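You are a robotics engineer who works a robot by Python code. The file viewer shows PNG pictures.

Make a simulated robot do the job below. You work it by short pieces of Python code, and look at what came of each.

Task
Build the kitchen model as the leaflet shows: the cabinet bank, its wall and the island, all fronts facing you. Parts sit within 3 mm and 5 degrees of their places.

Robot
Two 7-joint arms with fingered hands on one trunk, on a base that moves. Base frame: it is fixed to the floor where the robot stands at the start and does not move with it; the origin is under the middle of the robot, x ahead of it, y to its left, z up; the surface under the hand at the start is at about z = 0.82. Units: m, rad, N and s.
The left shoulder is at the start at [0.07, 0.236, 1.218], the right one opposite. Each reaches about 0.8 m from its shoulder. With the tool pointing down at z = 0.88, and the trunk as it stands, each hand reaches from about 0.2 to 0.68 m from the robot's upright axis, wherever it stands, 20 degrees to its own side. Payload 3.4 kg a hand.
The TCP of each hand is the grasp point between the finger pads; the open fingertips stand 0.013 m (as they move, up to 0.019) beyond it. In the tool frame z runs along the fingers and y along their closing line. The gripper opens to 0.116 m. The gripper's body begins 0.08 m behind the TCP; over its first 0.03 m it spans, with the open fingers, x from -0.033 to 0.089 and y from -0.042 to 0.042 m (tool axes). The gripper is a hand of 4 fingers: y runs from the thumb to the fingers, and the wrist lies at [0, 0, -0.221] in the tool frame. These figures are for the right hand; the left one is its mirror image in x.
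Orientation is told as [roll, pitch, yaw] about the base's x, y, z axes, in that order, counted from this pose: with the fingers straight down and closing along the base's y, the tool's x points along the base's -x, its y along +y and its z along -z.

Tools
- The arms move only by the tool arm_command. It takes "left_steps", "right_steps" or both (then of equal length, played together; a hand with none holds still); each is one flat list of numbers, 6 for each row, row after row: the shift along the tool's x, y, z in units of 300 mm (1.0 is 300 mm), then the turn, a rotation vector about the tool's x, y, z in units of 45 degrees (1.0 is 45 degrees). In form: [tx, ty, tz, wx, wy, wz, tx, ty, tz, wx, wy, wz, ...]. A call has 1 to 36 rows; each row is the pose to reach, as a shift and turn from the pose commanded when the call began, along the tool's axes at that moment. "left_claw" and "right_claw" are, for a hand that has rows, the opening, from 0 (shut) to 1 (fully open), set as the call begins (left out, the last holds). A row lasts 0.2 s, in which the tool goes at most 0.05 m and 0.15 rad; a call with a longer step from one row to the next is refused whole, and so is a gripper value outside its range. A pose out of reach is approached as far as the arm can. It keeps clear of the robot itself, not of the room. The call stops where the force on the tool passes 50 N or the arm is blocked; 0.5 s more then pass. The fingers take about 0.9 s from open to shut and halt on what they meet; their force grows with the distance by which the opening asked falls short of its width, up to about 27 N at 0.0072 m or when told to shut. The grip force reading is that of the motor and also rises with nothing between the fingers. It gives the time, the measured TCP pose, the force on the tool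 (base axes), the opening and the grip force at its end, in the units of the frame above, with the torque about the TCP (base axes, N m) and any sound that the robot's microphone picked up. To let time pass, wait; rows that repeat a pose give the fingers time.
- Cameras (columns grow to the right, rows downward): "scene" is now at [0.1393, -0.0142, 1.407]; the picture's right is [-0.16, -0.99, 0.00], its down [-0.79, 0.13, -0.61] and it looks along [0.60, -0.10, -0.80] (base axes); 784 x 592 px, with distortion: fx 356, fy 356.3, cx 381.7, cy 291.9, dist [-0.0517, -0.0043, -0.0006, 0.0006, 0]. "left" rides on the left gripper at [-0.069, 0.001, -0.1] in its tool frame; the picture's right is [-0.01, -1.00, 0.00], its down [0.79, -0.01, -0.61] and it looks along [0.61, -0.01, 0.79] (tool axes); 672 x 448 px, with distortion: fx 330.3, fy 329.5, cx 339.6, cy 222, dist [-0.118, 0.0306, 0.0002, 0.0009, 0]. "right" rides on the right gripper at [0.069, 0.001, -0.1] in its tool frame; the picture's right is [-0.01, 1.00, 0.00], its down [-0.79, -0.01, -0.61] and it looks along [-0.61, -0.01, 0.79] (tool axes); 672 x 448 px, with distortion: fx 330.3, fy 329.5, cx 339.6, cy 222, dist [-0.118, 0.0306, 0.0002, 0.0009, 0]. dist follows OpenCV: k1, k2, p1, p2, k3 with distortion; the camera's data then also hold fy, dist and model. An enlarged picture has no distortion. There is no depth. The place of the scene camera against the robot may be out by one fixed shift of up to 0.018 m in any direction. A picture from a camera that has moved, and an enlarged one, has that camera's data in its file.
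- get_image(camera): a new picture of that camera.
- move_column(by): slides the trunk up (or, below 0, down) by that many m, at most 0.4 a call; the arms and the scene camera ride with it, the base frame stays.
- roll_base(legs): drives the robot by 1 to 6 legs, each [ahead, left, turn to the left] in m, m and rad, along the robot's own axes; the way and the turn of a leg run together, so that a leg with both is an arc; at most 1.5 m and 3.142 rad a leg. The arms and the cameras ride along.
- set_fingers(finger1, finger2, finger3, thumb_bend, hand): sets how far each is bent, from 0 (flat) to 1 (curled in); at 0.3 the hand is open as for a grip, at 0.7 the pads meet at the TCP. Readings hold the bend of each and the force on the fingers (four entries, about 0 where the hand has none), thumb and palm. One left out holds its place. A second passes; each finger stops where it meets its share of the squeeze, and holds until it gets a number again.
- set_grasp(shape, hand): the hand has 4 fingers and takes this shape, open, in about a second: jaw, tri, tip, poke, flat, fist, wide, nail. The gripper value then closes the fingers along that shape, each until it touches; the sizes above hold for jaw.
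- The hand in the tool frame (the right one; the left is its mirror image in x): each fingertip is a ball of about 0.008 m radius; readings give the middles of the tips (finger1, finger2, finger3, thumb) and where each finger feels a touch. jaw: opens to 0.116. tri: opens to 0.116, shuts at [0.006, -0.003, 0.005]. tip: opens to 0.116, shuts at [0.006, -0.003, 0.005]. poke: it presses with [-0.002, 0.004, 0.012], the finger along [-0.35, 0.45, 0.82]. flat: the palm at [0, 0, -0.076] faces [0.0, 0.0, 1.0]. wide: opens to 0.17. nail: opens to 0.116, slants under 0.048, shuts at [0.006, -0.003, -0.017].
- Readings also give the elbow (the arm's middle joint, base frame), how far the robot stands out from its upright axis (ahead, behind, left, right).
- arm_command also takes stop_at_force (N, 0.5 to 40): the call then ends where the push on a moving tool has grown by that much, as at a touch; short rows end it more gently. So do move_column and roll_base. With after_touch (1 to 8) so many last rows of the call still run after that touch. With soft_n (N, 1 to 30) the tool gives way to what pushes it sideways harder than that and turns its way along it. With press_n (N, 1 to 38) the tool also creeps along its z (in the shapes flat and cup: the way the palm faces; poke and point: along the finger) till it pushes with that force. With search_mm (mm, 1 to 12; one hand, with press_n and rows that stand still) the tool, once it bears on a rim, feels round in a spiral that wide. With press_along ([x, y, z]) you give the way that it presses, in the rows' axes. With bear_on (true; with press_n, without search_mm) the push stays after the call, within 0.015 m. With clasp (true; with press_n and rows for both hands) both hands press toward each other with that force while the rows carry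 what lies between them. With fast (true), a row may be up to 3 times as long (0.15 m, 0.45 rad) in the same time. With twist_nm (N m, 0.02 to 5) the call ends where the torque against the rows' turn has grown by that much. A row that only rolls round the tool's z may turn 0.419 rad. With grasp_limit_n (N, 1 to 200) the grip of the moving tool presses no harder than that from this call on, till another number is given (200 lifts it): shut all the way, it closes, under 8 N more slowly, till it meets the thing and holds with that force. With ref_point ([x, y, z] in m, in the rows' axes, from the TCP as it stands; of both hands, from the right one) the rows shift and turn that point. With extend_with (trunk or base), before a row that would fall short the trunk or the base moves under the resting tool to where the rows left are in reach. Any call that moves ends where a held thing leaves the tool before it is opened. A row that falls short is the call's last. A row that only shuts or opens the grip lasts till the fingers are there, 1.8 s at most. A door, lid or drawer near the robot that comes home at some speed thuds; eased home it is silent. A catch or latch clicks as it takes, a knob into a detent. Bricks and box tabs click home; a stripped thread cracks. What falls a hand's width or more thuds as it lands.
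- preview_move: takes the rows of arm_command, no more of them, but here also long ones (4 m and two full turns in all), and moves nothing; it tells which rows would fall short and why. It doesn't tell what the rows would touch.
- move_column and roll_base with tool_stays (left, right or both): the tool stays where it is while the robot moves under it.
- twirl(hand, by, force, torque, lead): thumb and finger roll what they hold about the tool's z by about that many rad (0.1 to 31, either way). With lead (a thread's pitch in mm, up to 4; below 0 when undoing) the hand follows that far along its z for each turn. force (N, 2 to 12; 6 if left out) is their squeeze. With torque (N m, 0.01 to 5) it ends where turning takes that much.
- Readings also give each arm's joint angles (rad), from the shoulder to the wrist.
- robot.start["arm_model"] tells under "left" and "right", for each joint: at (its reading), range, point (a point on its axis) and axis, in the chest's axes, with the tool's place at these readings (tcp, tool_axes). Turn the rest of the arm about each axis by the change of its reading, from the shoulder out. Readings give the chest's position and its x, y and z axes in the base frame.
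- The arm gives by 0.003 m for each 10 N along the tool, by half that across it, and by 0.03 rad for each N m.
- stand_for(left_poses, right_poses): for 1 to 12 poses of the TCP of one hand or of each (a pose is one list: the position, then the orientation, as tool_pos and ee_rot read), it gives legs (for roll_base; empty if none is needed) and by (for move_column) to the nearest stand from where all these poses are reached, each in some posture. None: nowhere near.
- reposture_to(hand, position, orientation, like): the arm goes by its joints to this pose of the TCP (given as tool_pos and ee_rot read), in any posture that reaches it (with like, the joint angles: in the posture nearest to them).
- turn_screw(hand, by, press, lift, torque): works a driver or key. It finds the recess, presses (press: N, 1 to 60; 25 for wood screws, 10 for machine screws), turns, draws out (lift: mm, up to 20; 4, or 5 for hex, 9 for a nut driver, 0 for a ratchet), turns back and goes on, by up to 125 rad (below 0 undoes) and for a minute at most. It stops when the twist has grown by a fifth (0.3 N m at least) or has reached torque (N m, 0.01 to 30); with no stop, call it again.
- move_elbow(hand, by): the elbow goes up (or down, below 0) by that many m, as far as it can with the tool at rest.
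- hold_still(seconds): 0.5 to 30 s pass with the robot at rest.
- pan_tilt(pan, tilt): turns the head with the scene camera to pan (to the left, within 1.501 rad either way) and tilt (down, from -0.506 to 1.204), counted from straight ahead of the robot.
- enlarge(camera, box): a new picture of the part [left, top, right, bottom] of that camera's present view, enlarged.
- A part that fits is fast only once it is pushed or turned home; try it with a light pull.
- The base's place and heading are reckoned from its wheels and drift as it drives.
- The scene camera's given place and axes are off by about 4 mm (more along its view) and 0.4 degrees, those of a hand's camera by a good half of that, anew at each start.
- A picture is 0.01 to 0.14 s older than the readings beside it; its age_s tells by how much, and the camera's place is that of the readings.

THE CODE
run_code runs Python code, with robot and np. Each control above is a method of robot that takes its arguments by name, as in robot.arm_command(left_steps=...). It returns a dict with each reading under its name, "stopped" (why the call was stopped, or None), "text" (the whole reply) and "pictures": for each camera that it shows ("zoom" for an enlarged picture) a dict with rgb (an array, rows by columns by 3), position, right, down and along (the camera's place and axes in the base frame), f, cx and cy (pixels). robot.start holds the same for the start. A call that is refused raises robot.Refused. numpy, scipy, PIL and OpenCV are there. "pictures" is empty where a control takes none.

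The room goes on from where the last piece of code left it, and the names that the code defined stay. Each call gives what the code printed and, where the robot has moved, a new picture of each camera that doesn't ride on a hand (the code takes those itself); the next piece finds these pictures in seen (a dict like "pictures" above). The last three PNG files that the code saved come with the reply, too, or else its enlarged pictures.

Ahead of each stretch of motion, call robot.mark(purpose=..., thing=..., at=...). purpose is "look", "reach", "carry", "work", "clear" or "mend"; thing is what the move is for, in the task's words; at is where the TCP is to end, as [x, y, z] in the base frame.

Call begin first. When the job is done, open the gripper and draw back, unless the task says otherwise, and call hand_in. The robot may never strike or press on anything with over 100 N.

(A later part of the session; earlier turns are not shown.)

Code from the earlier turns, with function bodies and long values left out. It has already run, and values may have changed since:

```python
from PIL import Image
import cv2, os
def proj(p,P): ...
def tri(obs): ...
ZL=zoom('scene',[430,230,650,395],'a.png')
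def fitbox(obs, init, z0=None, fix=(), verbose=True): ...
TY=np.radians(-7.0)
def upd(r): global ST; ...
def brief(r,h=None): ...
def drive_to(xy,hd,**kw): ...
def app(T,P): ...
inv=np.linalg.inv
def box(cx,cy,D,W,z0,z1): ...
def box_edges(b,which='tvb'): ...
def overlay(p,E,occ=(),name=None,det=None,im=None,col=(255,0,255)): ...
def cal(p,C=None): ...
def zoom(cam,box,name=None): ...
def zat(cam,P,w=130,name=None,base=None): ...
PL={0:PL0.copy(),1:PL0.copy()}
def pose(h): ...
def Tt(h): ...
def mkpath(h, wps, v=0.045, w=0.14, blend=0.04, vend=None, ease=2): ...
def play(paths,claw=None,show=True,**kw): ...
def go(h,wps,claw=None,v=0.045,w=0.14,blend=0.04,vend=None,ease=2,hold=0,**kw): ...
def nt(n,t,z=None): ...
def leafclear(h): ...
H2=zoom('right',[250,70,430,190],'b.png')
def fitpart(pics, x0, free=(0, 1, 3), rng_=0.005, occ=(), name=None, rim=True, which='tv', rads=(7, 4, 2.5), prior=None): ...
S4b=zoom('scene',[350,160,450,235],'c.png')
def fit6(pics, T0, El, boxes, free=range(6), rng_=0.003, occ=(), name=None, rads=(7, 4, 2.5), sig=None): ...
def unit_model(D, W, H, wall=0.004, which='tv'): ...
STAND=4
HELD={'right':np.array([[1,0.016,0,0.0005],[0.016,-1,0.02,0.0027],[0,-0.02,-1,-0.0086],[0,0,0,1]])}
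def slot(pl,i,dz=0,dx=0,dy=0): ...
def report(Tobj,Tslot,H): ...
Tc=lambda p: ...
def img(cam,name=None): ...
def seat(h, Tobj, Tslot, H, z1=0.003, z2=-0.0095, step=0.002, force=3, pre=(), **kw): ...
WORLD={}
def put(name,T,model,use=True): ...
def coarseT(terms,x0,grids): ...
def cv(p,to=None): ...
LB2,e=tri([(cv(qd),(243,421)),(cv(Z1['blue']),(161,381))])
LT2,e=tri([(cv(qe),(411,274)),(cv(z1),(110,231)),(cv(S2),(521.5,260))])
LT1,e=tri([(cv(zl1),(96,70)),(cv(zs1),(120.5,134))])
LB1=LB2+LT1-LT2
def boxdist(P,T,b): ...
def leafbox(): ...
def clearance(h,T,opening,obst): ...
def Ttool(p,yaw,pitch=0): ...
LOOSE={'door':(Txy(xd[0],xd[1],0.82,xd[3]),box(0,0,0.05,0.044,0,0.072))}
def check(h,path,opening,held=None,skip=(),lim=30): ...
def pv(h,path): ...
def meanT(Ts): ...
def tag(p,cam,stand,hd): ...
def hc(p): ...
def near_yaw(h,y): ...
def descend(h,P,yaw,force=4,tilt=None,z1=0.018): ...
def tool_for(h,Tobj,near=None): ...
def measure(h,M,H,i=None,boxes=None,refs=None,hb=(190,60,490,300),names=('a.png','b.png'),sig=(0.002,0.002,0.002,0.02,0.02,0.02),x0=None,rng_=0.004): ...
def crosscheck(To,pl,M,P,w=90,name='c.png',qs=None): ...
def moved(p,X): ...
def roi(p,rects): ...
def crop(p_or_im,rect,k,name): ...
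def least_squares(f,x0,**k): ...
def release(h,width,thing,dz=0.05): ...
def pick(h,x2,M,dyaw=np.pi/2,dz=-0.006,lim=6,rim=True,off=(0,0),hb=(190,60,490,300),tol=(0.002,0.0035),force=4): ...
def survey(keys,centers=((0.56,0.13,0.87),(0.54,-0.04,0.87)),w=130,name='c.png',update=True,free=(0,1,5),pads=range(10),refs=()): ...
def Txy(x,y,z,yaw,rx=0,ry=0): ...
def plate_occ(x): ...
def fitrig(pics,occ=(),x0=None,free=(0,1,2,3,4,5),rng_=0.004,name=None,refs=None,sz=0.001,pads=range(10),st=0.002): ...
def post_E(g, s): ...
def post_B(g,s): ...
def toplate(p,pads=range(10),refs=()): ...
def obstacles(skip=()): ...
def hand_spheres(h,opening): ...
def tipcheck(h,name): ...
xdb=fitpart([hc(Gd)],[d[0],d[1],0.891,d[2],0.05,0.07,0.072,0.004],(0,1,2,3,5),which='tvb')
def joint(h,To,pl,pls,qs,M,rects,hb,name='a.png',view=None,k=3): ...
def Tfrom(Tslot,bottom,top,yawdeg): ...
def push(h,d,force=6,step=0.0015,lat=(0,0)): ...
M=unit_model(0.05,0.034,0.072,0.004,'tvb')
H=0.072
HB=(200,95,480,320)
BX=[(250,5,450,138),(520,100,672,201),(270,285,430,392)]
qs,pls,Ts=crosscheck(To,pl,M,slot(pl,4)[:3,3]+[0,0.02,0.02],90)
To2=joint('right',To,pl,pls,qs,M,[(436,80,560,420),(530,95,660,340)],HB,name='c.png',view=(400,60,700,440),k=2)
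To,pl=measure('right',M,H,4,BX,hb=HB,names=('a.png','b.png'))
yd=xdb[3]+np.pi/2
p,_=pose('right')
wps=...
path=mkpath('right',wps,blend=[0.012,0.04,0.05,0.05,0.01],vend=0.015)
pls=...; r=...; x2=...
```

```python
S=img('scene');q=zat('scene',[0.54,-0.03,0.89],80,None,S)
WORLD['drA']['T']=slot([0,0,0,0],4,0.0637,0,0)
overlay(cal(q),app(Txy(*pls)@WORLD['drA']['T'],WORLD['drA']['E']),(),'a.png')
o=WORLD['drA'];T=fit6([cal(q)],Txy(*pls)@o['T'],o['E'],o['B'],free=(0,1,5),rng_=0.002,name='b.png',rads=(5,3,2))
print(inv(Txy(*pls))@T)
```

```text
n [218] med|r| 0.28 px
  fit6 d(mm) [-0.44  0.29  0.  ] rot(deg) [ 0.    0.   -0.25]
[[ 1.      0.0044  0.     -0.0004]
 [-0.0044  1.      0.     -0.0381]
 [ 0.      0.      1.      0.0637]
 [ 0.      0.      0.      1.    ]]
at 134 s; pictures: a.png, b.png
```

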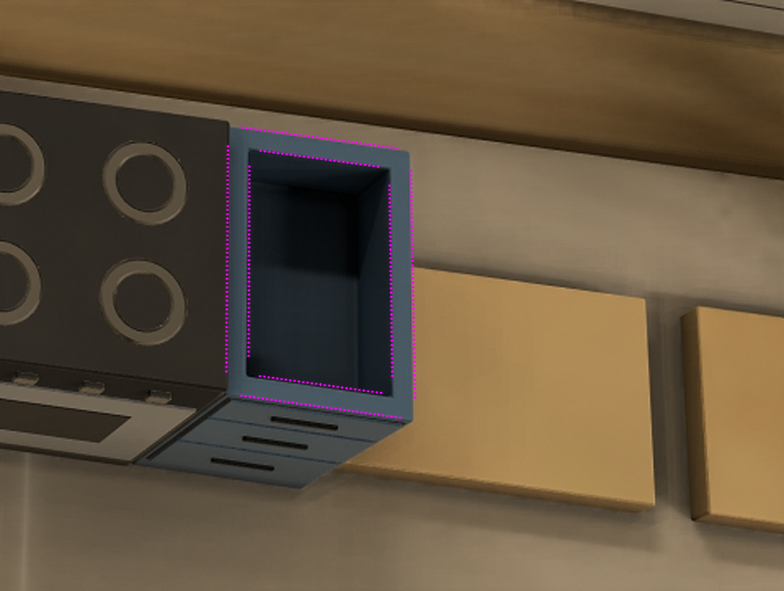

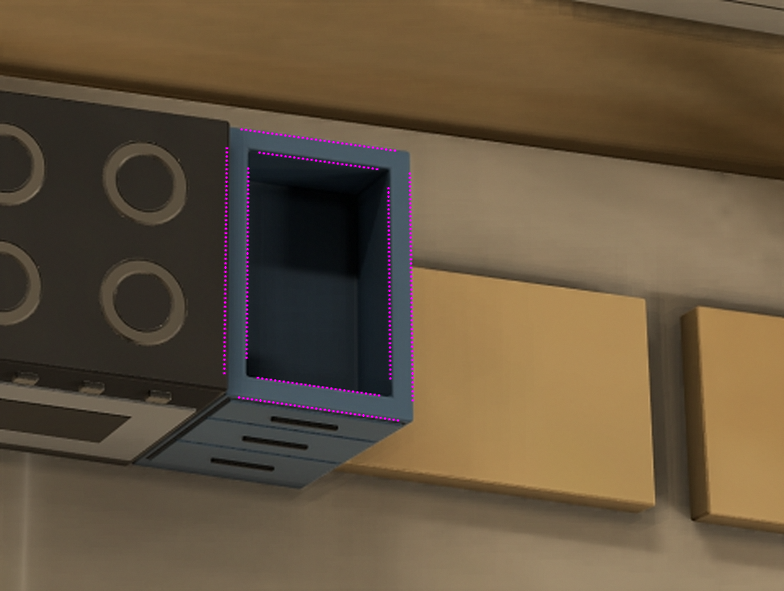

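```python
WORLD['drA']['T']=inv(Txy(*pls))@T
M=unit_model(0.05,0.07,0.072,0.004,'tvb');H=0.072;HB=(170,30,510,320)
ok=pick('right',x2,M,lim=8,hb=HB)
if ok:
    del LOOSE['dbl']
    w=tool_for('right',slot(PL[STAND],5,H+0.008,dy=-0.009),np.radians(83));p,_=pose('right')
    wps=[([p[0],p[1],0.95],None),([p[0],p[1],1.195],np.radians(200)),(nt(0.72,-0.01,1.195),np.radians(140)),(nt(0.60,-0.015,0.99),w[1],w[2]),(w[0]+[0.008,-0.008,0.016],w[1],w[2]),w]
    path=mkpath('right',wps,blend=[0.01,0.05,0.05,0.04,0.008],vend=0.012)
    check('right',path,0.046,(HELD['right'],M[1]))
    if pv('right',path):
        robot.mark(purpose="carry",thing="blue sink cabinet",at=[float(v) for v in w[0]])
        r=play({'right':path})
        R13=img('right','a.png')
```

```text
right pos [ 0.9058 -0.072   0.887 ] rot [  -0.1   -0.1 -118.5] F [-1.0, -0.4, -0.1] open 0.0692 gf 0.0 elb [0.642, -0.1207, 1.2626] q [1.051, 0.709, -1.567, 0.686, -1.564, 1.051, -2.353]
t 136.5 stopped None base [0.2676, 0.1738, 0.311] chest [0.2711, 0.1708, 1.3723] {"right joints allow a turn about the tool's z of": [5.236, -0.524]}
  n [339] med|r| 0.40 px
  fit6 d(mm) [-0.2   1.45  0.72] rot(deg) [ 0.    0.   -0.08]
  in tool [-0.0008 -0.0007 -0.0064] leaflet 0.085
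right pos [ 0.9059 -0.0721  0.887 ] rot [  -0.1   -0.1 -118.5] F [1.0, -0.3, 0.1] open 0.044 gf 7.6 elb [0.642, -0.1207, 1.2626] q [1.051, 0.709, -1.567, 0.688, -1.564, 1.051, -2.353]
t 138.0 stopped None base [0.2676, 0.1738, 0.311] chest [0.2712, 0.1706, 1.3723] {'left_mean force': [0.1, -0.01, -0.02], 'right_mean force': [-0.14, 0.32, -0.08], 'right_touch': [[0.0188, 0.0266, 0.0049], [-0.0187, 0.0251, 0.0051], [-0.0189, -0.0256, 0.0056], [0.0196, -0.0243, 0.0048]], "right joints allow a turn about the tool's z of": [5.236, -0.524]}
[7.2, 6.8, 6.3, 0.0, 7.6, 0.1] [[0.0185, 0.0309, 0.005], [-0.0188, 0.0311, 0.0048], [-0.0192, -0.03, 0.0054], [0.0191, -0.0294, 0.0052]]
  n [292] med|r| 0.43 px
  fit6 d(mm) [-1.1  -0.26 -0.15] rot(deg) [-0.25 -0.39 -0.64]
[[ 0.0111 -0.9999 -0.0054 -0.0005]
 [-0.9999 -0.0111  0.0058  0.0002]
 [-0.0058  0.0053 -1.     -0.0063]
 [ 0.      0.      0.      1.    ]]
  clearances {'held-table': (9.2, 0), 'held-drA': (10.5, 27), 'hand-drA': (19.8, 27), 'held-plate': (16.0, 27)}
  28 rows: every row is in reach
right pos [ 0.5331 -0.0755  0.9211] rot [ 0.1 -0.2 83.5] F [-0.2, -0.9, -0.7] open 0.044 gf 8.0 elb [0.4935, -0.2908, 1.3541] q [1.037, 1.616, -2.178, 2.395, -2.573, 0.881, 1.583]
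t 144.2 stopped None base [0.2676, 0.1738, 0.311] chest [0.269, 0.1696, 1.3724] {'right_touch': [[0.019, 0.026, 0.0047], [-0.0189, 0.025, 0.0053], [-0.0186, -0.0249, 0.0055], [0.0188, -0.0241, 0.0046]], "right joints allow a turn about the tool's z of": [1.396, -4.538]}
at 144 s; pictures: scene, b.png, a.png
```

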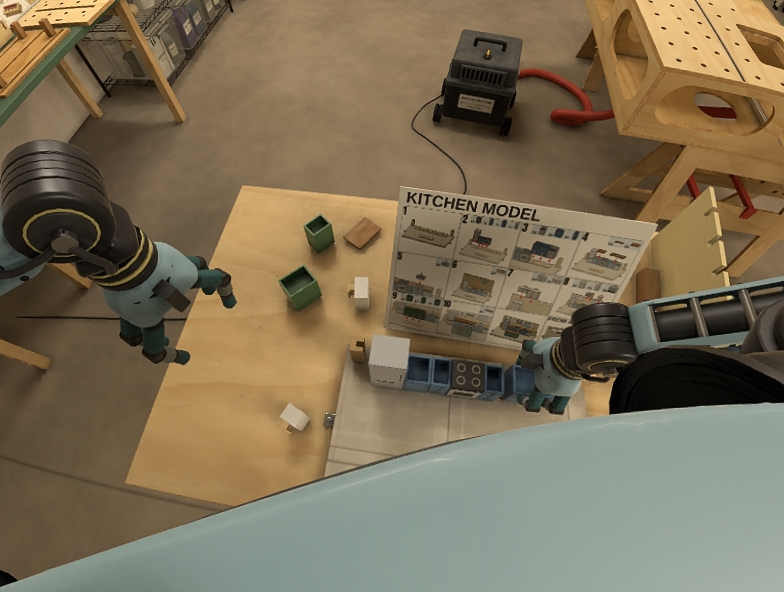

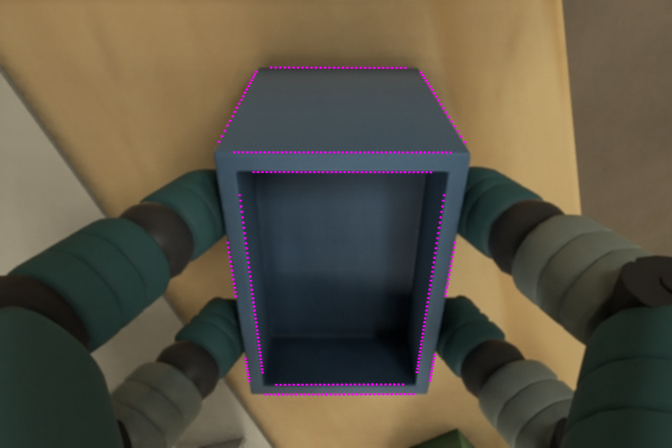

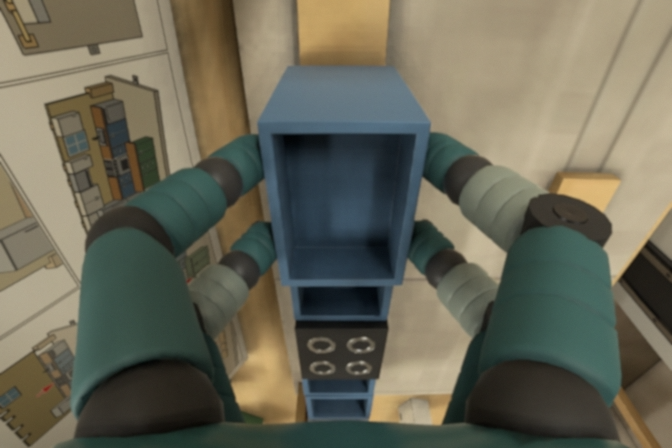

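```python
BX=[(270,0,420,100),(530,150,650,230),(265,285,425,392)]
To,pl=measure('right',M,H,5,BX,hb=HB,names=(None,'a.png',None,'b.png'))
qs,pls,Ts=crosscheck(To,pl,M,slot(pl,5)[:3,3]+[0,0.04,0.02],90)
```

```text
n [264] med|r| 0.33 px
  fit6 d(mm) [ 0.04  0.12 -0.09] rot(deg) [-0.6  -0.09 -0.1 ]
  n [118, 92, 0, 0, 0, 332] med [0.15, 0.55, None, None, None, 0.68]
  rig d(mm,mrad) [ -0.12  -1.18   0.47  -1.87 -16.56   2.54]
  bottom vs slot (mm) [  0.74 -10.28   6.88] top [  0.16 -10.56  78.88] rot [ 0.22 -0.46  0.21]
  n [0, 388] med [None, 0.5]
  rig d(mm,mrad) [-1.04 -0.37  0.    1.34  0.    0.  ]
at 144 s; pictures: a.png, b.png, c.png
```

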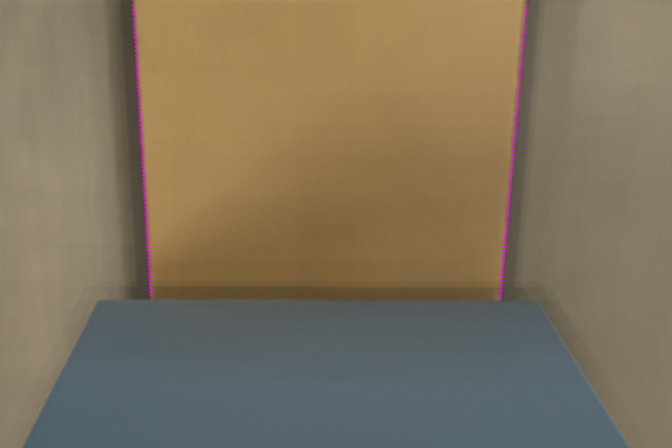

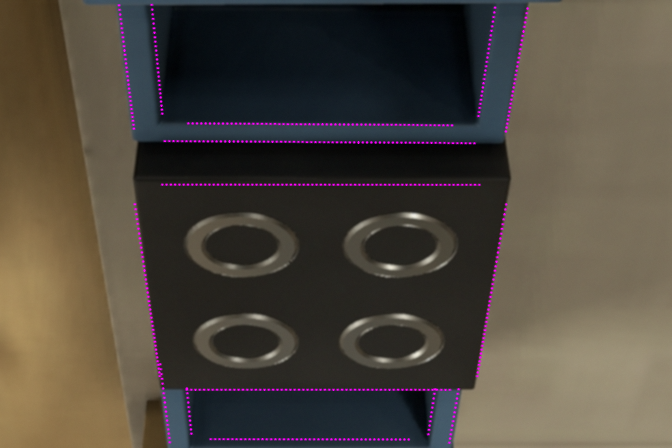

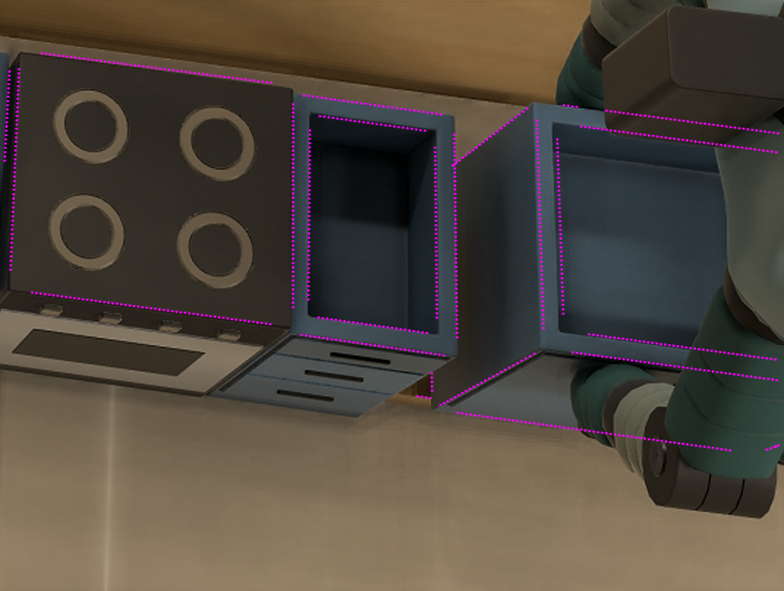

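```python
P_=[hc(zoom('right',b)) for b in BX]
pl=fitrig(P_,[(To,M[1][0])],st=0.0004,refs=['drA','drB','door'],name=[None,None,'b.png'][2:] and None)
report(To,slot(pl,5),H)
To2=joint('right',To,pl,pls,qs,M,[(432,95,570,425),(540,115,690,370)],HB,name='c.png',view=(400,60,700,440),k=2)
report(To2,slot(pl,5),H)
```

```text
n [117, 91, 0, 0, 0, 215] med [0.23, 0.53, None, None, None, 0.37]
  rig d(mm,mrad) [  0.09  -1.6    1.24  -3.64 -10.13   1.26]
  bottom vs slot (mm) [ 0.67 -9.83  6.77] top [ 0.18 -9.65 78.77] rot [-0.15 -0.39  0.31]
  n [266, 186] med|r| 0.44 px
  fit6 d(mm) [-0.03 -0.08  0.13] rot(deg) [-0.02  0.    0.12]
  bottom vs slot (mm) [ 0.63 -9.94  6.89] top [ 0.15 -9.73 78.89] rot [-0.17 -0.38  0.43]
at 144 s; pictures: c.png
```

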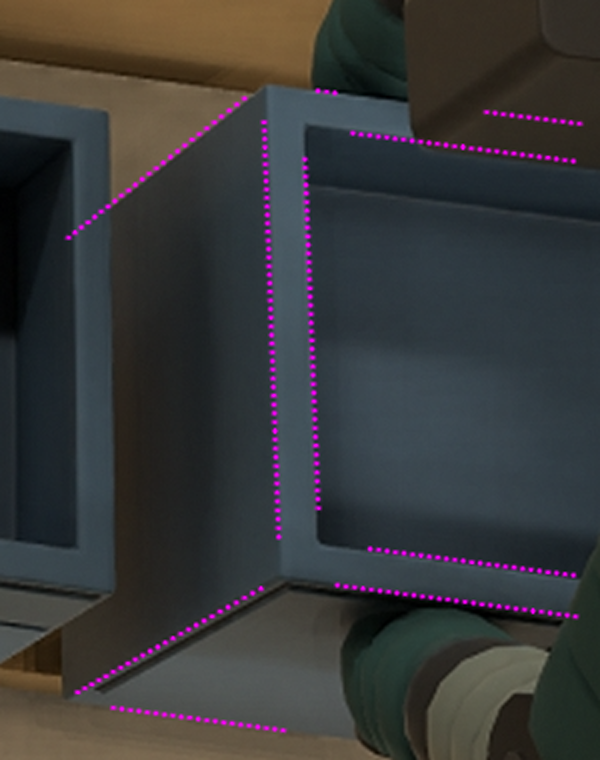

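```python
HELD['right']=inv(Tt('right'))@To2
r=seat('right',To2,slot(pl,5),H,pre=[(0,-0.003,0.005)],z2=-0.010)
To,pl=measure('right',M,H,5,BX,hb=HB,names=('a.png',),refs=['drA','drB','door'])
zat('scene',slot(pl,5)[:3,3]+[0,0.03,0.02],90,'b.png');
```

```text
right pos [ 0.5337 -0.0667  0.9059] rot [ 0.7 -0.7 83.1] F [0.4, 1.2, -1.0] open 0.044 gf 7.9 elb [0.5113, -0.2839, 1.3411] q [1.018, 1.529, -2.176, 2.34, -2.578, 0.86, 1.648]
t 147.2 stopped stopped in row 10 (right hand): the force on the tool changed by as much as was asked; the commanded pose now lies on the row's line, as far along as the tool got base [0.2676, 0.1738, 0.311] chest [0.2692, 0.1697, 1.3723] {'right_touch': [[0.019, 0.0261, 0.0048], [-0.0193, 0.0242, 0.0048], [-0.0188, -0.0247, 0.0046], [0.0186, -0.024, 0.005]], "right joints allow a turn about the tool's z of": [1.222, -4.712], 'stopped in row 10 (right hand)': "the force on the tool changed by as much as was asked; the commanded pose now lies on the row's line, as far along as the tool got"}
sank 15.2 of 17.0 mm
  n [262] med|r| 0.18 px
  fit6 d(mm) [-0.1   0.26 -0.3 ] rot(deg) [-0.19 -0.17 -0.05]
  n [112, 130, 0, 0, 0, 368] med [0.22, 0.43, None, None, None, 0.66]
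  rig d(mm,mrad) [-0.9  -1.14  1.86  0.19  5.56  3.16]
  bottom vs slot (mm) [ 0.17 -0.83 -7.68] top [ 0.15  0.11 64.32] rot [-0.75 -0.02 -0.29]
at 147 s; pictures: scene, a.png, b.png
```

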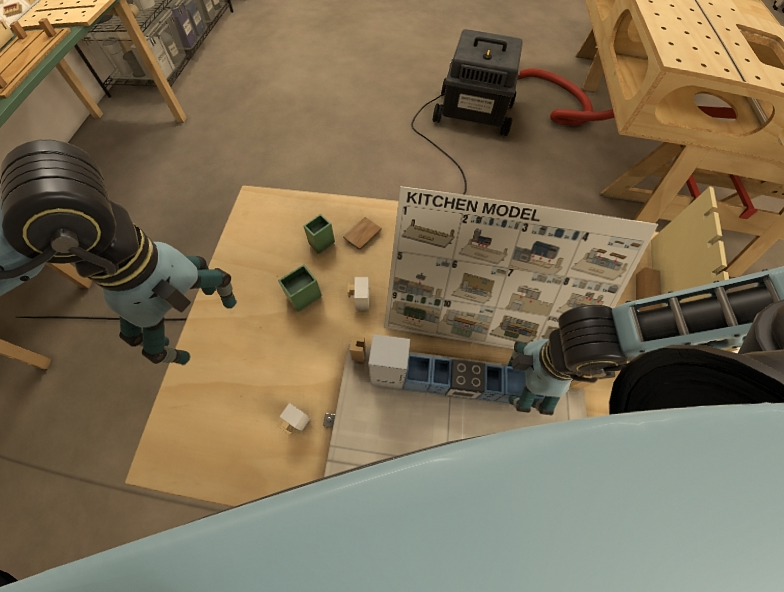

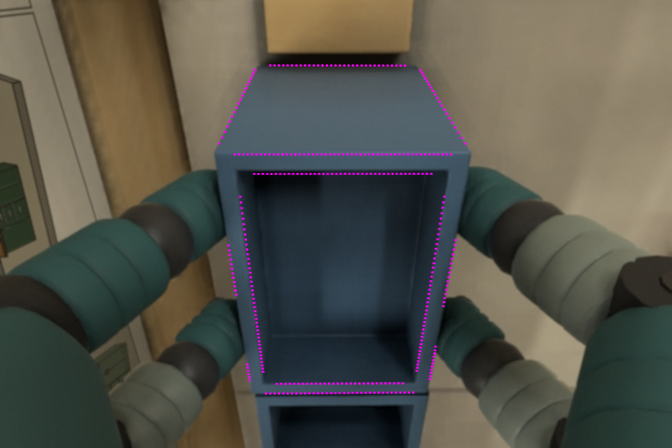

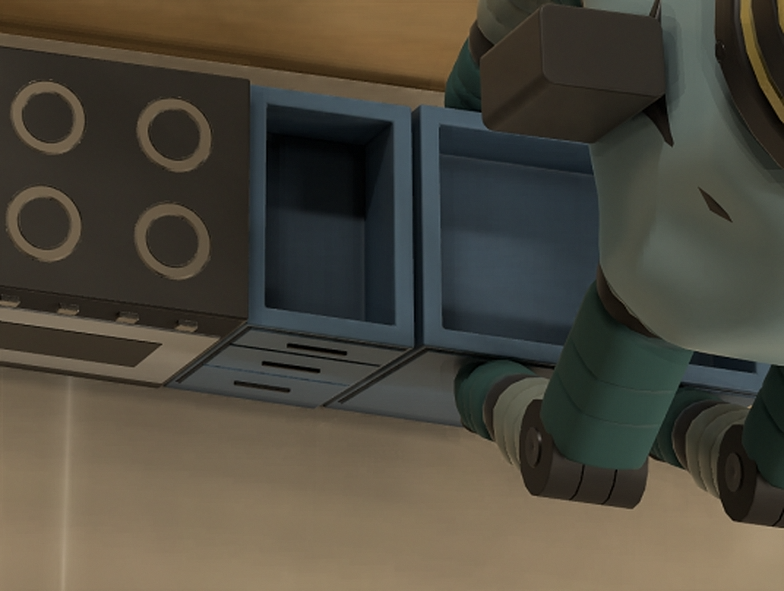

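```python
put('dbl',slot([0,0,0,0],5,0.0637,0,0),unit_model(0.05,0.07,0.072,which='t'))
S=img('scene')
qw=zat('scene',[0.895,0.225,0.83],65,'a.png',S)
crop(ZL,(550,190,720,310),5,'b.png')
crop(S4b,(0,360,330,591),2.5,'c.png')
```

```text
at 147 s; pictures: a.png, b.png, c.png
```

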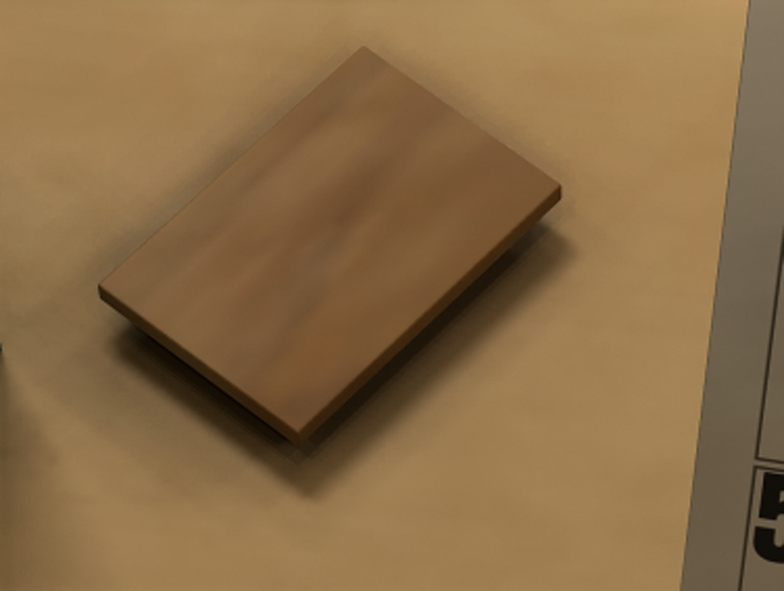

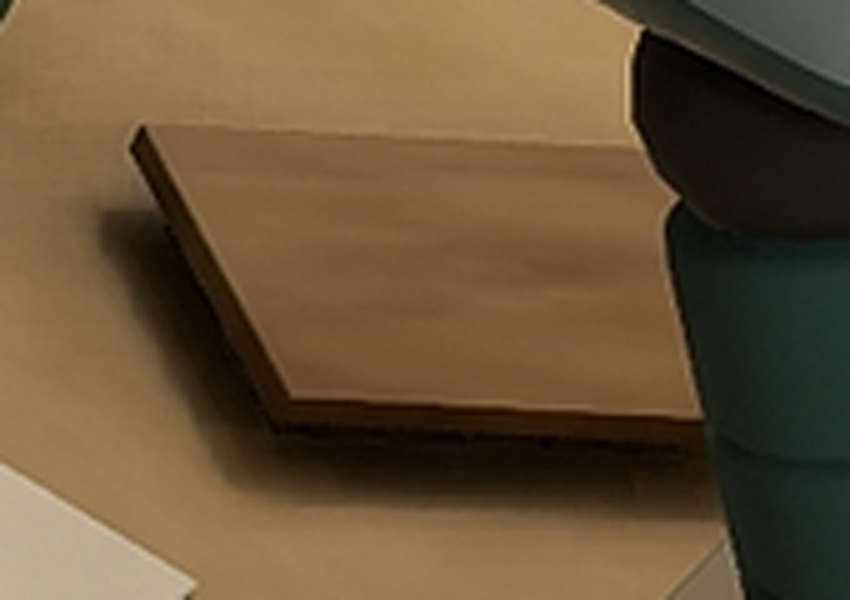

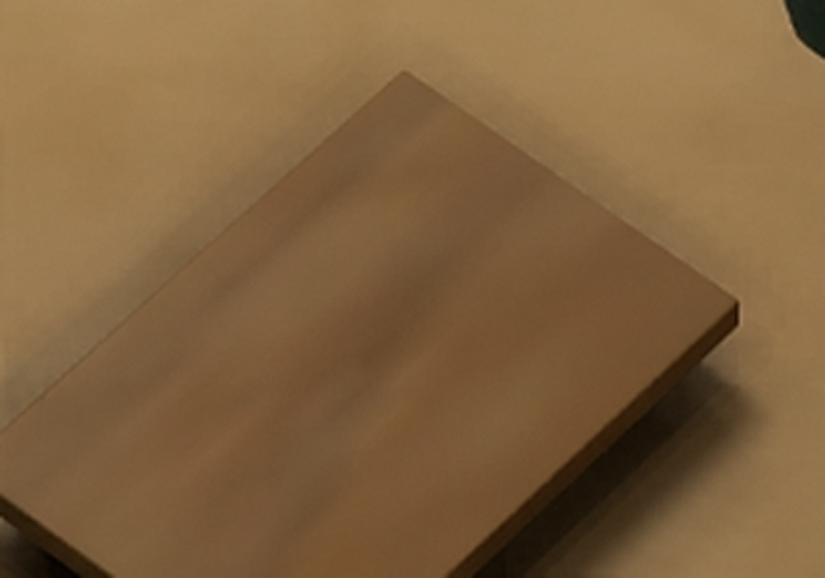

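```python
z=zoom('scene',[585,232,650,281],'a.png')
z=zoom('scene',[432,300,497,349],'b.png')
z=zoom('scene',[470,300,535,349],'c.png')
```

```text
at 147 s; pictures: a.png, b.png, c.png
```

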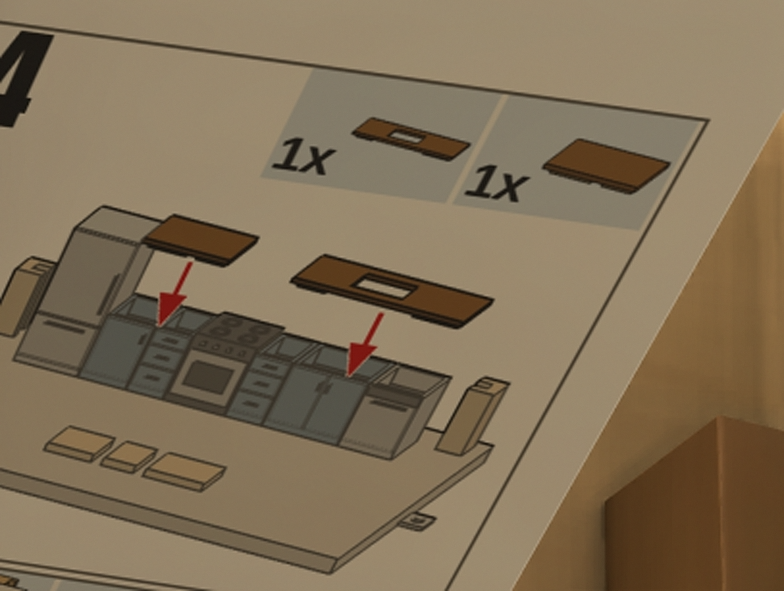

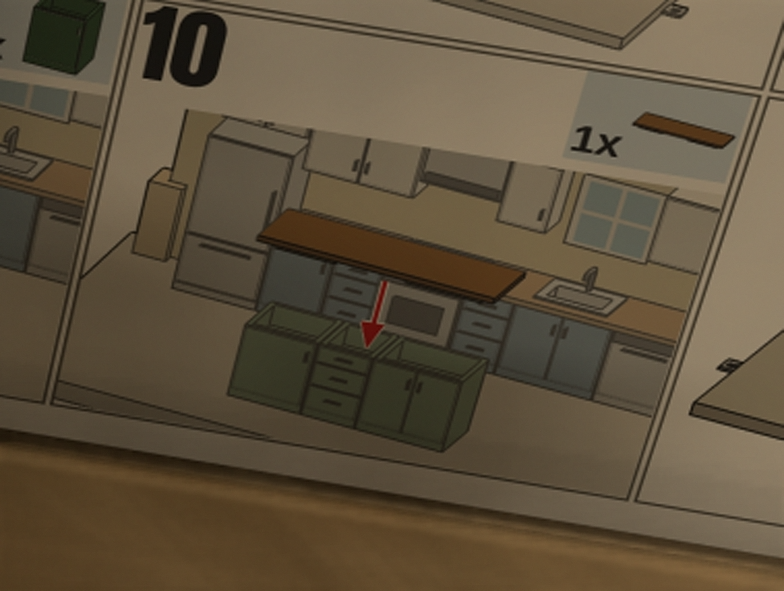

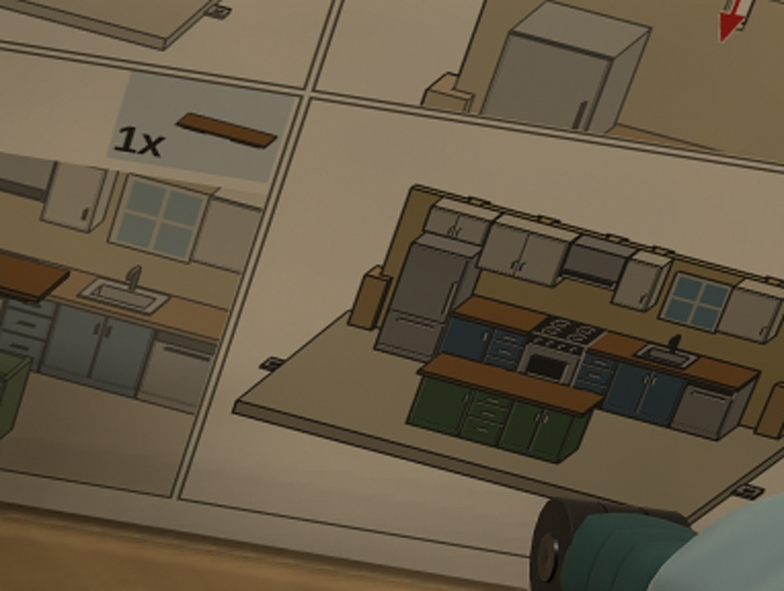

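```python
release('right',0.07,'blue sink cabinet')
p,_=pose('right')
r=go('right',[([p[0],p[1],0.935],None),([p[0]+0.005,p[1]-0.06,0.945],np.radians(75))],blend=0.012,v=0.03)
robot.mark(purpose="reach",thing="dishwasher",at=[0.434,-0.394,0.886])
r=drive_to(nt(0.27,0.16),TY+np.radians(-15));STAND=5;PL[5]=PL[4].copy();brief(r)
upd(robot.pan_tilt(pan=0.1,tilt=1.1))
def relocate(centers=((0.56,0.13,0.87),(0.54,-0.08,0.87)),w=140,name='c.png',refs=None,pads=range(10),rng_=0.008):
    S=img('scene');P=[cal(zat('scene',c,w,None,S)) for c in centers]
    x=fitrig(P,free=(0,1,3),rng_=rng_,name=name,refs=refs,pads=pads);old=PL[STAND].copy();PL[STAND]=x[:4].copy()
    return Txy(*PL[STAND])@inv(Txy(*old))
X=relocate()
```

```text
right pos [ 0.5398 -0.126   0.9445] rot [ 0.1 -0.2 75.1] F [0.5, 0.7, 0.7] open 0.0706 gf 0.0 elb [0.4372, -0.3056, 1.3952] q [1.009, 1.874, -2.082, 2.41, -2.398, 0.805, 1.41]
t 150.5 stopped None base [0.2676, 0.1738, 0.311] chest [0.2688, 0.1694, 1.3724] {"right joints allow a turn about the tool's z of": [1.745, -4.712]}
left pos [0.6713 0.1325 1.1192] rot [ 0.2  0.2 21. ] F [0.0, -1.3, 0.3] open 0.0692 gf 0.0 elb [0.6788, 0.4393, 1.322] q [1.258, 0.908, -1.367, 2.26, -1.742, 1.658, 0.489]
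right pos [ 0.312  -0.2779  0.9458] rot [ 0.  -0.1 35.9] F [-0.8, 0.1, 0.2] open 0.0706 gf 0.1 elb [0.119, -0.3521, 1.3928] q [1.009, 1.874, -2.084, 2.41, -2.402, 0.806, 1.414]
t 153.3 stopped None base [0.2865, 0.1211, -0.37] chest [0.2886, 0.1213, 1.3725] {}
  n [0, 52, 658, 519] med [None, 0.22, 0.44, 0.53]
  rig d(mm,mrad) [-1.49  3.06  0.    9.42  0.    0.  ]
at 155 s; pictures: scene, c.png
```

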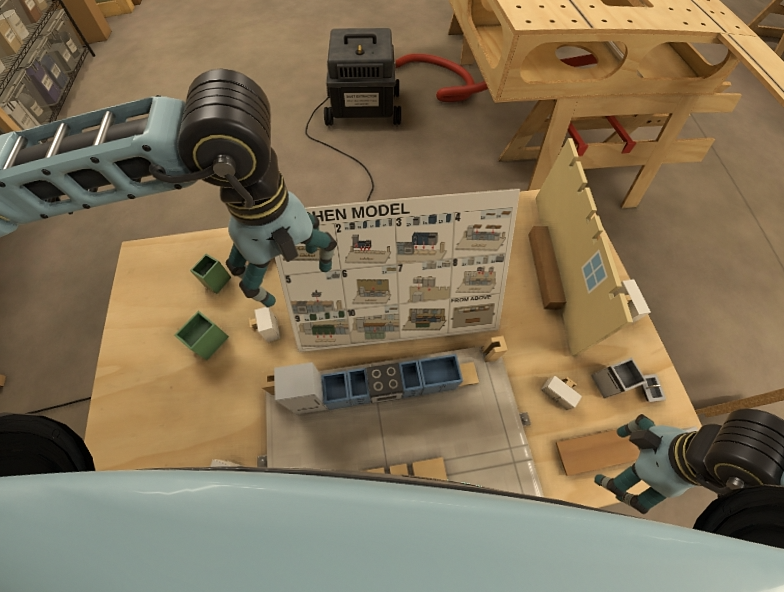

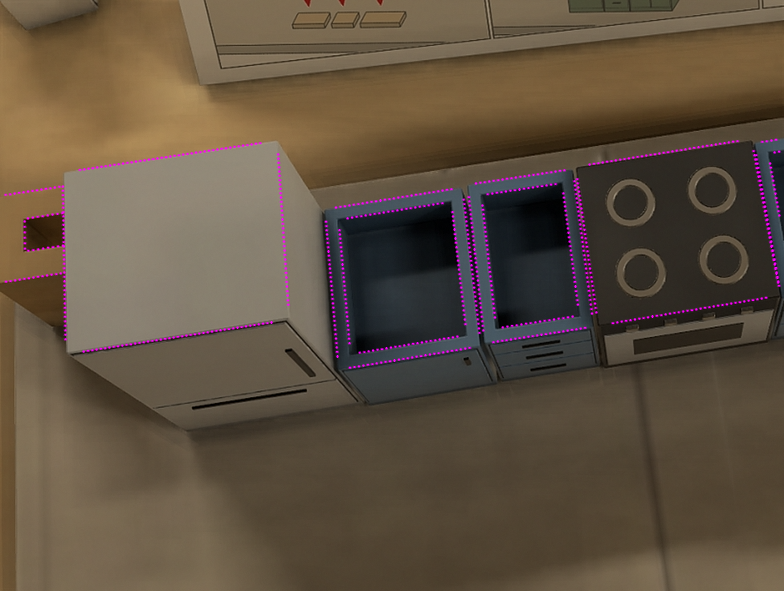

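```python
def shift_world(X):
    global LT1,LT2,LB1,LB2
    LT1,LT2,LB1,LB2=[app(X,v) for v in (LT1,LT2,LB1,LB2)]
    for k in LOOSE: LOOSE[k]=(X@LOOSE[k][0],LOOSE[k][1])
shift_world(X)
pls=survey(['dbl'],centers=((0.54,-0.04,0.87),(0.54,-0.12,0.87)),name=None,refs=['postR','drA','stove'])
S=img('scene')
q=cal(zat('scene',[0.43,-0.39,0.86],110,None,S))
xw=fitpart([q],[0.434,-0.394,0.891,np.radians(-88),0.05,0.05,0.072,0.004],(0,1,3),rng_=0.008,which='tvb',name='a.png')
wt=fitbox([(cv(qw),[((-1,-1,1),(301,435)),((-1,1,1),(98,285)),((1,1,1),(363,46)),((1,-1,1),(561,186)),((1,-1,0),(561,197)),((-1,-1,0),(301,447)),((-1,1,0),(99,296))])],[0.895,0.225,-0.8,0.079,0.052,0.004],z0=0.826)
print(tri([(cv(qw),(561,186)),(cv(H2),(432,272))]),tri([(cv(qw),(301,435)),(cv(H2),(579,191))]),tri([(cv(qw),(98,285)),(cv(H2),(619,280))]))
```

```text
n [57, 57, 286, 236] med [0.54, 0.31, 0.41, 0.43]
  rig d(mm,mrad) [ 0.1  -0.    0.   -0.77  0.    0.  ]
  n [244, 246] med|r| 0.41 px
  fit6 d(mm) [-0.14 -0.03  0.  ] rot(deg) [ 0.   0.  -0.1]
dbl [ -0.14 -91.74  63.7 ] [ 0.   0.  -0.1]
  n [299] med|r| 0.78 px
xy 0.4321 -0.4027 top 0.8910 yaw -88.09 D 0.0500 W 0.0500 H 0.0720 wall 0.0040
xy 0.9059 0.2435 yaw -39.4  D 0.0790 W 0.0544 H 0.0039 z0 0.8260 rms 0.19mm
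(array([0.9161, 0.196 , 0.832 ]), [0.001995352645658331, 0.001995352645658391]) (array([0.8553, 0.2464, 0.833 ]), [0.0007283921612381881, 0.0007283921612382182]) (array([0.8929, 0.2882, 0.8272]), [0.00211320239484771, 0.002113202394847694])
at 155 s; pictures: a.png
```

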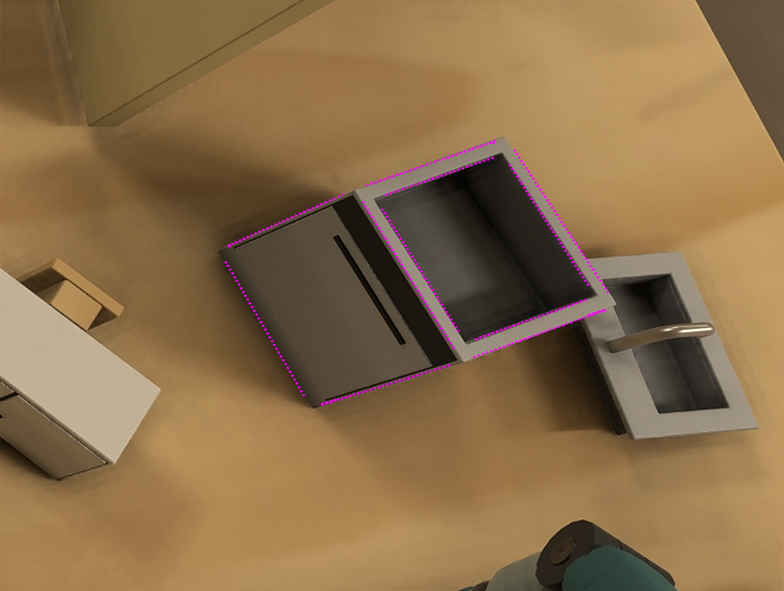

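```python
def enh(p,rect,k,g=0.5,gain=1.0):
    l,t,r_,b=rect;a=p['rgb'][t:b,l:r_].astype(np.float32)/255
    a=cv2.resize(a,None,fx=k,fy=k,interpolation=cv2.INTER_CUBIC);return (np.clip((np.clip(a,0,1)*gain)**g,0,1)*255).astype(np.uint8)
Image.fromarray(enh(ZL,(565,230,700,300),7,0.6,3)).save('a.png')
Image.fromarray(enh(qw,(80,170,600,510),1.8,0.6,3)).save('b.png')
S2e=[k for k in globals() if isinstance(globals()[k],dict) and 'rgb' in globals()[k] and 'cam' in globals()[k]]
for k in S2e:
    p=globals()[k]
    if k.startswith('_') or p.get('cam') is None: continue
    try:
        c=cv(p);P=np.array([0.906,0.2435,0.828]);u=proj(c,P)[0];d=P-c['position']
        if 0<u[0]<p['rgb'].shape[1] and 0<u[1]<p['rgb'].shape[0]: print(k,p['cam'],u.round(),'elev %.0f az %.0f mm/px %.2f'%(np.degrees(np.arctan2(-d[2],np.hypot(d[0],d[1]))),np.degrees(np.arctan2(d[1],d[0])),1000*np.linalg.norm(d)/p['f']))
    except Exception as e: pass
```

```text
R0 right [576. 312.] elev 28 az 43 mm/px 2.48
S0 scene [231. 202.] elev 35 az 19 mm/px 2.77
SL scene [614. 298.] elev 35 az 12 mm/px 2.81
ZL scene [643. 245.] elev 35 az 12 mm/px 0.83
S1 scene [304. 172.] elev 35 az 18 mm/px 2.76
R1 right [576. 312.] elev 28 az 43 mm/px 2.48
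R2 right [659. 153.] elev 39 az 62 mm/px 2.36
S2 scene [254. 292.] elev 50 az 28 mm/px 2.43
R3 right [394. 144.] elev 64 az 40 mm/px 1.87
zs1 scene [148. 377.] elev 50 az 28 mm/px 0.50
H2 right [530. 282.] elev 64 az 40 mm/px 0.52
H3 right [127. 353.] elev 64 az 40 mm/px 0.82
S3 scene [292. 250.] elev 54 az 7 mm/px 2.48
R4 right [268. 169.] elev 60 az 109 mm/px 0.93
G1 right [125. 441.] elev 60 az 109 mm/px 0.30
G1b right [332. 110.] elev 60 az 109 mm/px 0.38
R5 right [239. 249.] elev 45 az 110 mm/px 0.67
S4 scene [368. 226.] elev 53 az 5 mm/px 2.37
R5b right [239. 249.] elev 45 az 110 mm/px 0.67
S4b scene [138. 519.] elev 53 az 5 mm/px 0.31
R6 right [267. 186.] elev 57 az 118 mm/px 0.99
R7 right [280. 274.] elev 43 az 127 mm/px 0.82
R8 right [272. 309.] elev 37 az 128 mm/px 0.76
S5 scene [363. 232.] elev 54 az 6 mm/px 2.45
S6 scene [363. 233.] elev 54 az 6 mm/px 2.45
R13 right [ 90. 385.] elev 19 az 45 mm/px 1.74
S7 scene [364. 245.] elev 56 az 6 mm/px 2.58
S scene [258. 261.] elev 53 az 18 mm/px 2.47
qw scene [332. 240.] elev 54 az 6 mm/px 0.20
at 155 s; pictures: a.png, b.png
```

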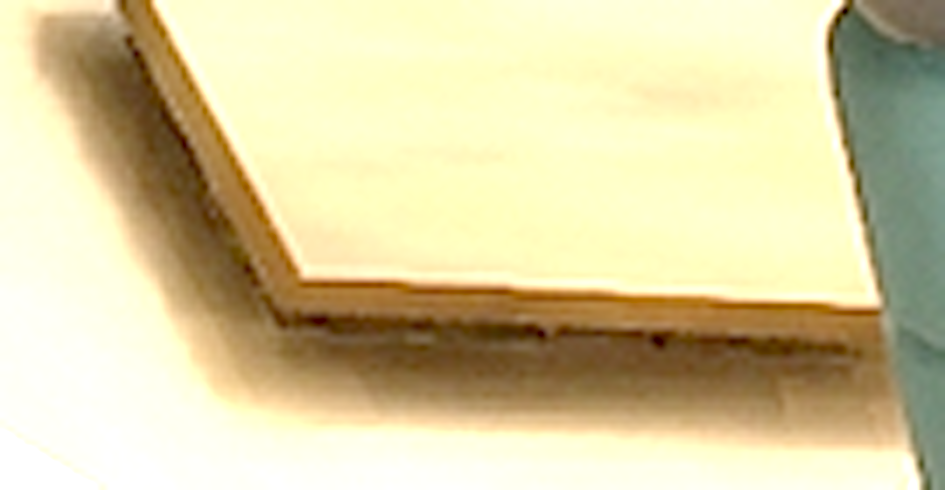

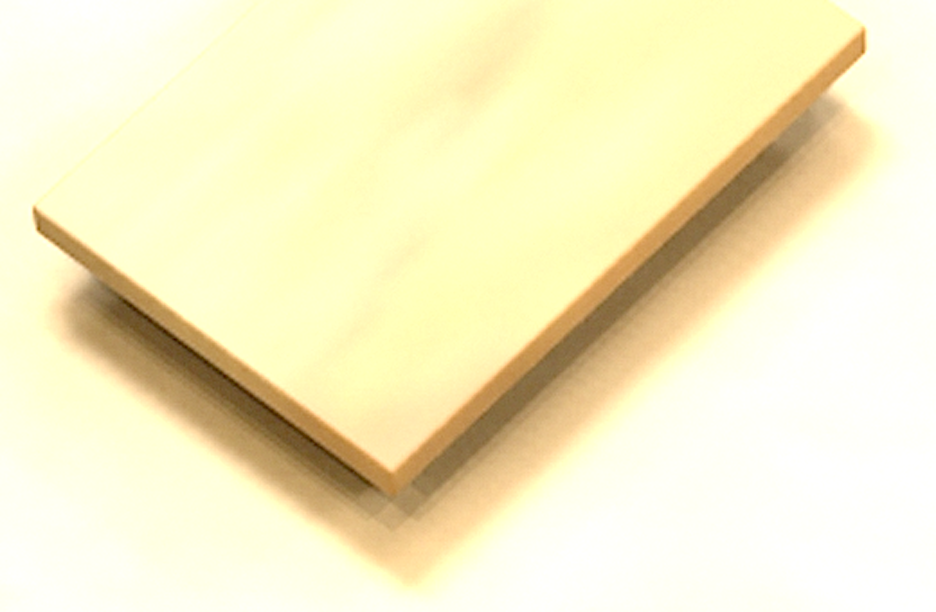

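```python
c=cv(ZL);P=[tri([(c,a),(cv(qw),b)]) for a,b in (((608,269.5),(301,435)),((579,215),(98,285)))];print(P)
k=7;ims=[]
for yaw,nm in((50.6,'H2'),(230.6,'H1')):
    im=enh(ZL,(565,230,700,300),k,0.7,2.5).copy()
    T=Txy(0.9059,0.2435,0.830,np.radians(yaw));corner=app(T,[[-0.027,0.0395,0]] if nm=='H2' else [[0.027,-0.0395,0]])
    du=np.array([608,269.5])-proj(c,corner)[0]
    for b,col in((box(0,0,0.054,0.079,-0.004,0),(0,0,255)),(box(0.002,0.0176,0.040,0.034,-0.012,-0.004),(255,0,255)),(box(0.002,-0.0226,0.040,0.024,-0.012,-0.004),(255,0,255))):
        for e in box_edges(b,'t' if col[0]==0 else 'b'):
            u=((proj(c,app(T,np.array(e)))+du-[565,230]+0.5)*k).astype(int);cv2.line(im,tuple(map(int,u[0])),tuple(map(int,u[1])),col,1)
    ims.append(im)
Image.fromarray(np.vstack(ims)).save('a.png')
```

```text
[(array([0.8572, 0.245 , 0.8322]), [0.00226572094971481, 0.002265720949714764]), (array([0.8925, 0.2867, 0.8317]), [0.002737952365673637, 0.0027379523656737206])]
at 155 s; pictures: a.png
```

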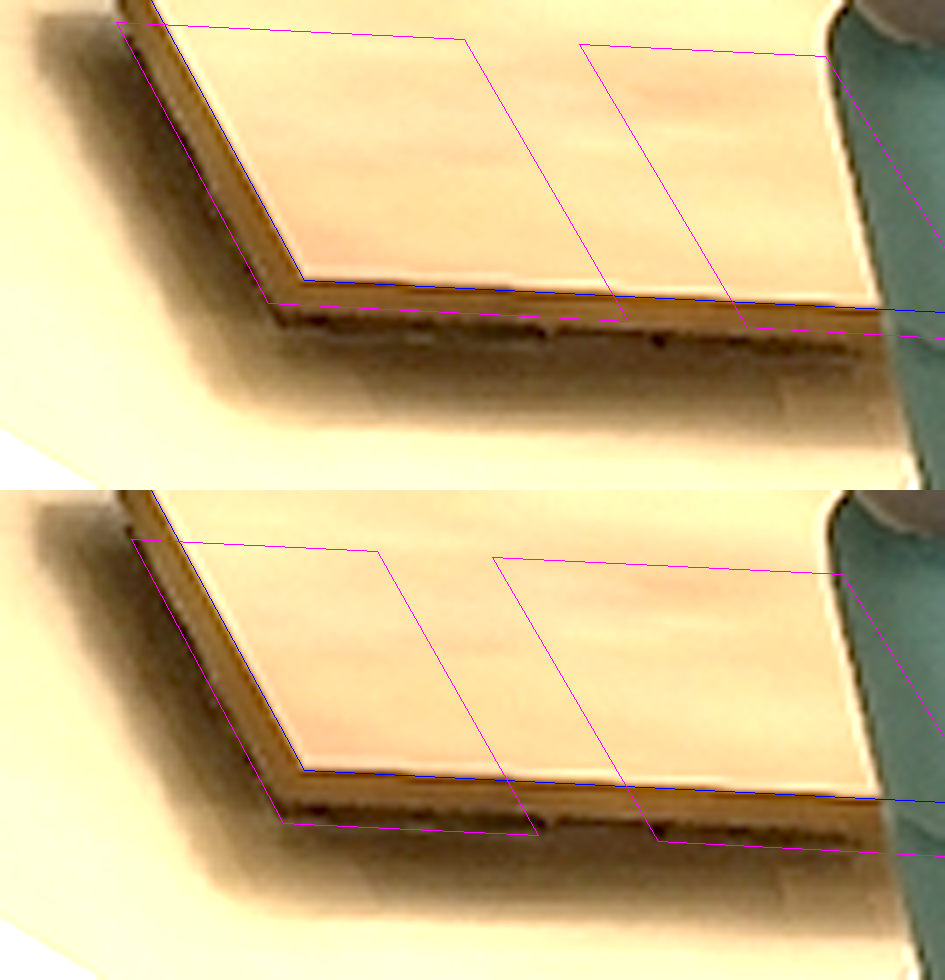

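```python
xs1=np.array([0.9059,0.2435,0.830,np.radians(230.6),0.054,0.079,0.004,0.004])
ywt=np.radians(140.6);ydw=xw[3]+np.pi/2
LOOSE['dw']=(Txy(xw[0],xw[1],0.82,xw[3]),box(0,0,0.05,0.05,0,0.072))
r=upd(robot.move_column(by=-0.02))
pr=mkpath('right',[([0.36,-0.33,0.94],np.radians(18)),([xw[0],xw[1],0.95],ydw),([xw[0],xw[1],0.927],ydw)],blend=[0.03,0.012],v=0.02,w=0.08)
plf=mkpath('left',[([0.70,0.27,1.10],np.radians(65)),([0.90,0.275,1.02],np.radians(130)),([xs1[0],xs1[1],0.93],ywt),([xs1[0],xs1[1],0.885],ywt)],blend=[0.06,0.05,0.02],vend=0.015)
check('right',pr,0.068);check('left',plf,0.072,lim=40)
if pv('right',pr) and pv('left',plf):
    r=play({'right':pr,'left':plf},{'right':0.068,'left':0.072})
    print(leafclear('left'))
    L6=img('left','a.png');R16=img('right','b.png')
```

```text
clearances {'hand-dw': (26.5, 10)}
  clearances {'hand-g2': (30.6, 19)}
  11 rows: every row is in reach
  20 rows: every row is in reach
left pos [0.9064 0.2429 0.885 ] rot [  0.3  -0.2 140.5] F [0.8, 0.1, -0.2] open 0.0708 gf 0.0 elb [0.6734, 0.3944, 1.2326] q [0.983, 0.712, -1.379, 1.011, -1.843, 1.173, 1.559]
right pos [ 0.432  -0.4016  0.9272] rot [0.2 0.  2.1] F [0.6, 0.2, -0.1] open 0.0684 gf 0.0 elb [0.1907, -0.3848, 1.3351] q [1.161, 1.574, -1.84, 1.906, -1.826, 0.935, 1.58]
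t 160.1 stopped None base [0.2865, 0.1211, -0.37] chest [0.29, 0.1212, 1.3531] {"left joints allow a turn about the tool's z of": [4.538, -1.396], "right joints allow a turn about the tool's z of": [1.396, -4.538]}
0.122
at 160 s; pictures: scene, a.png, b.png
```

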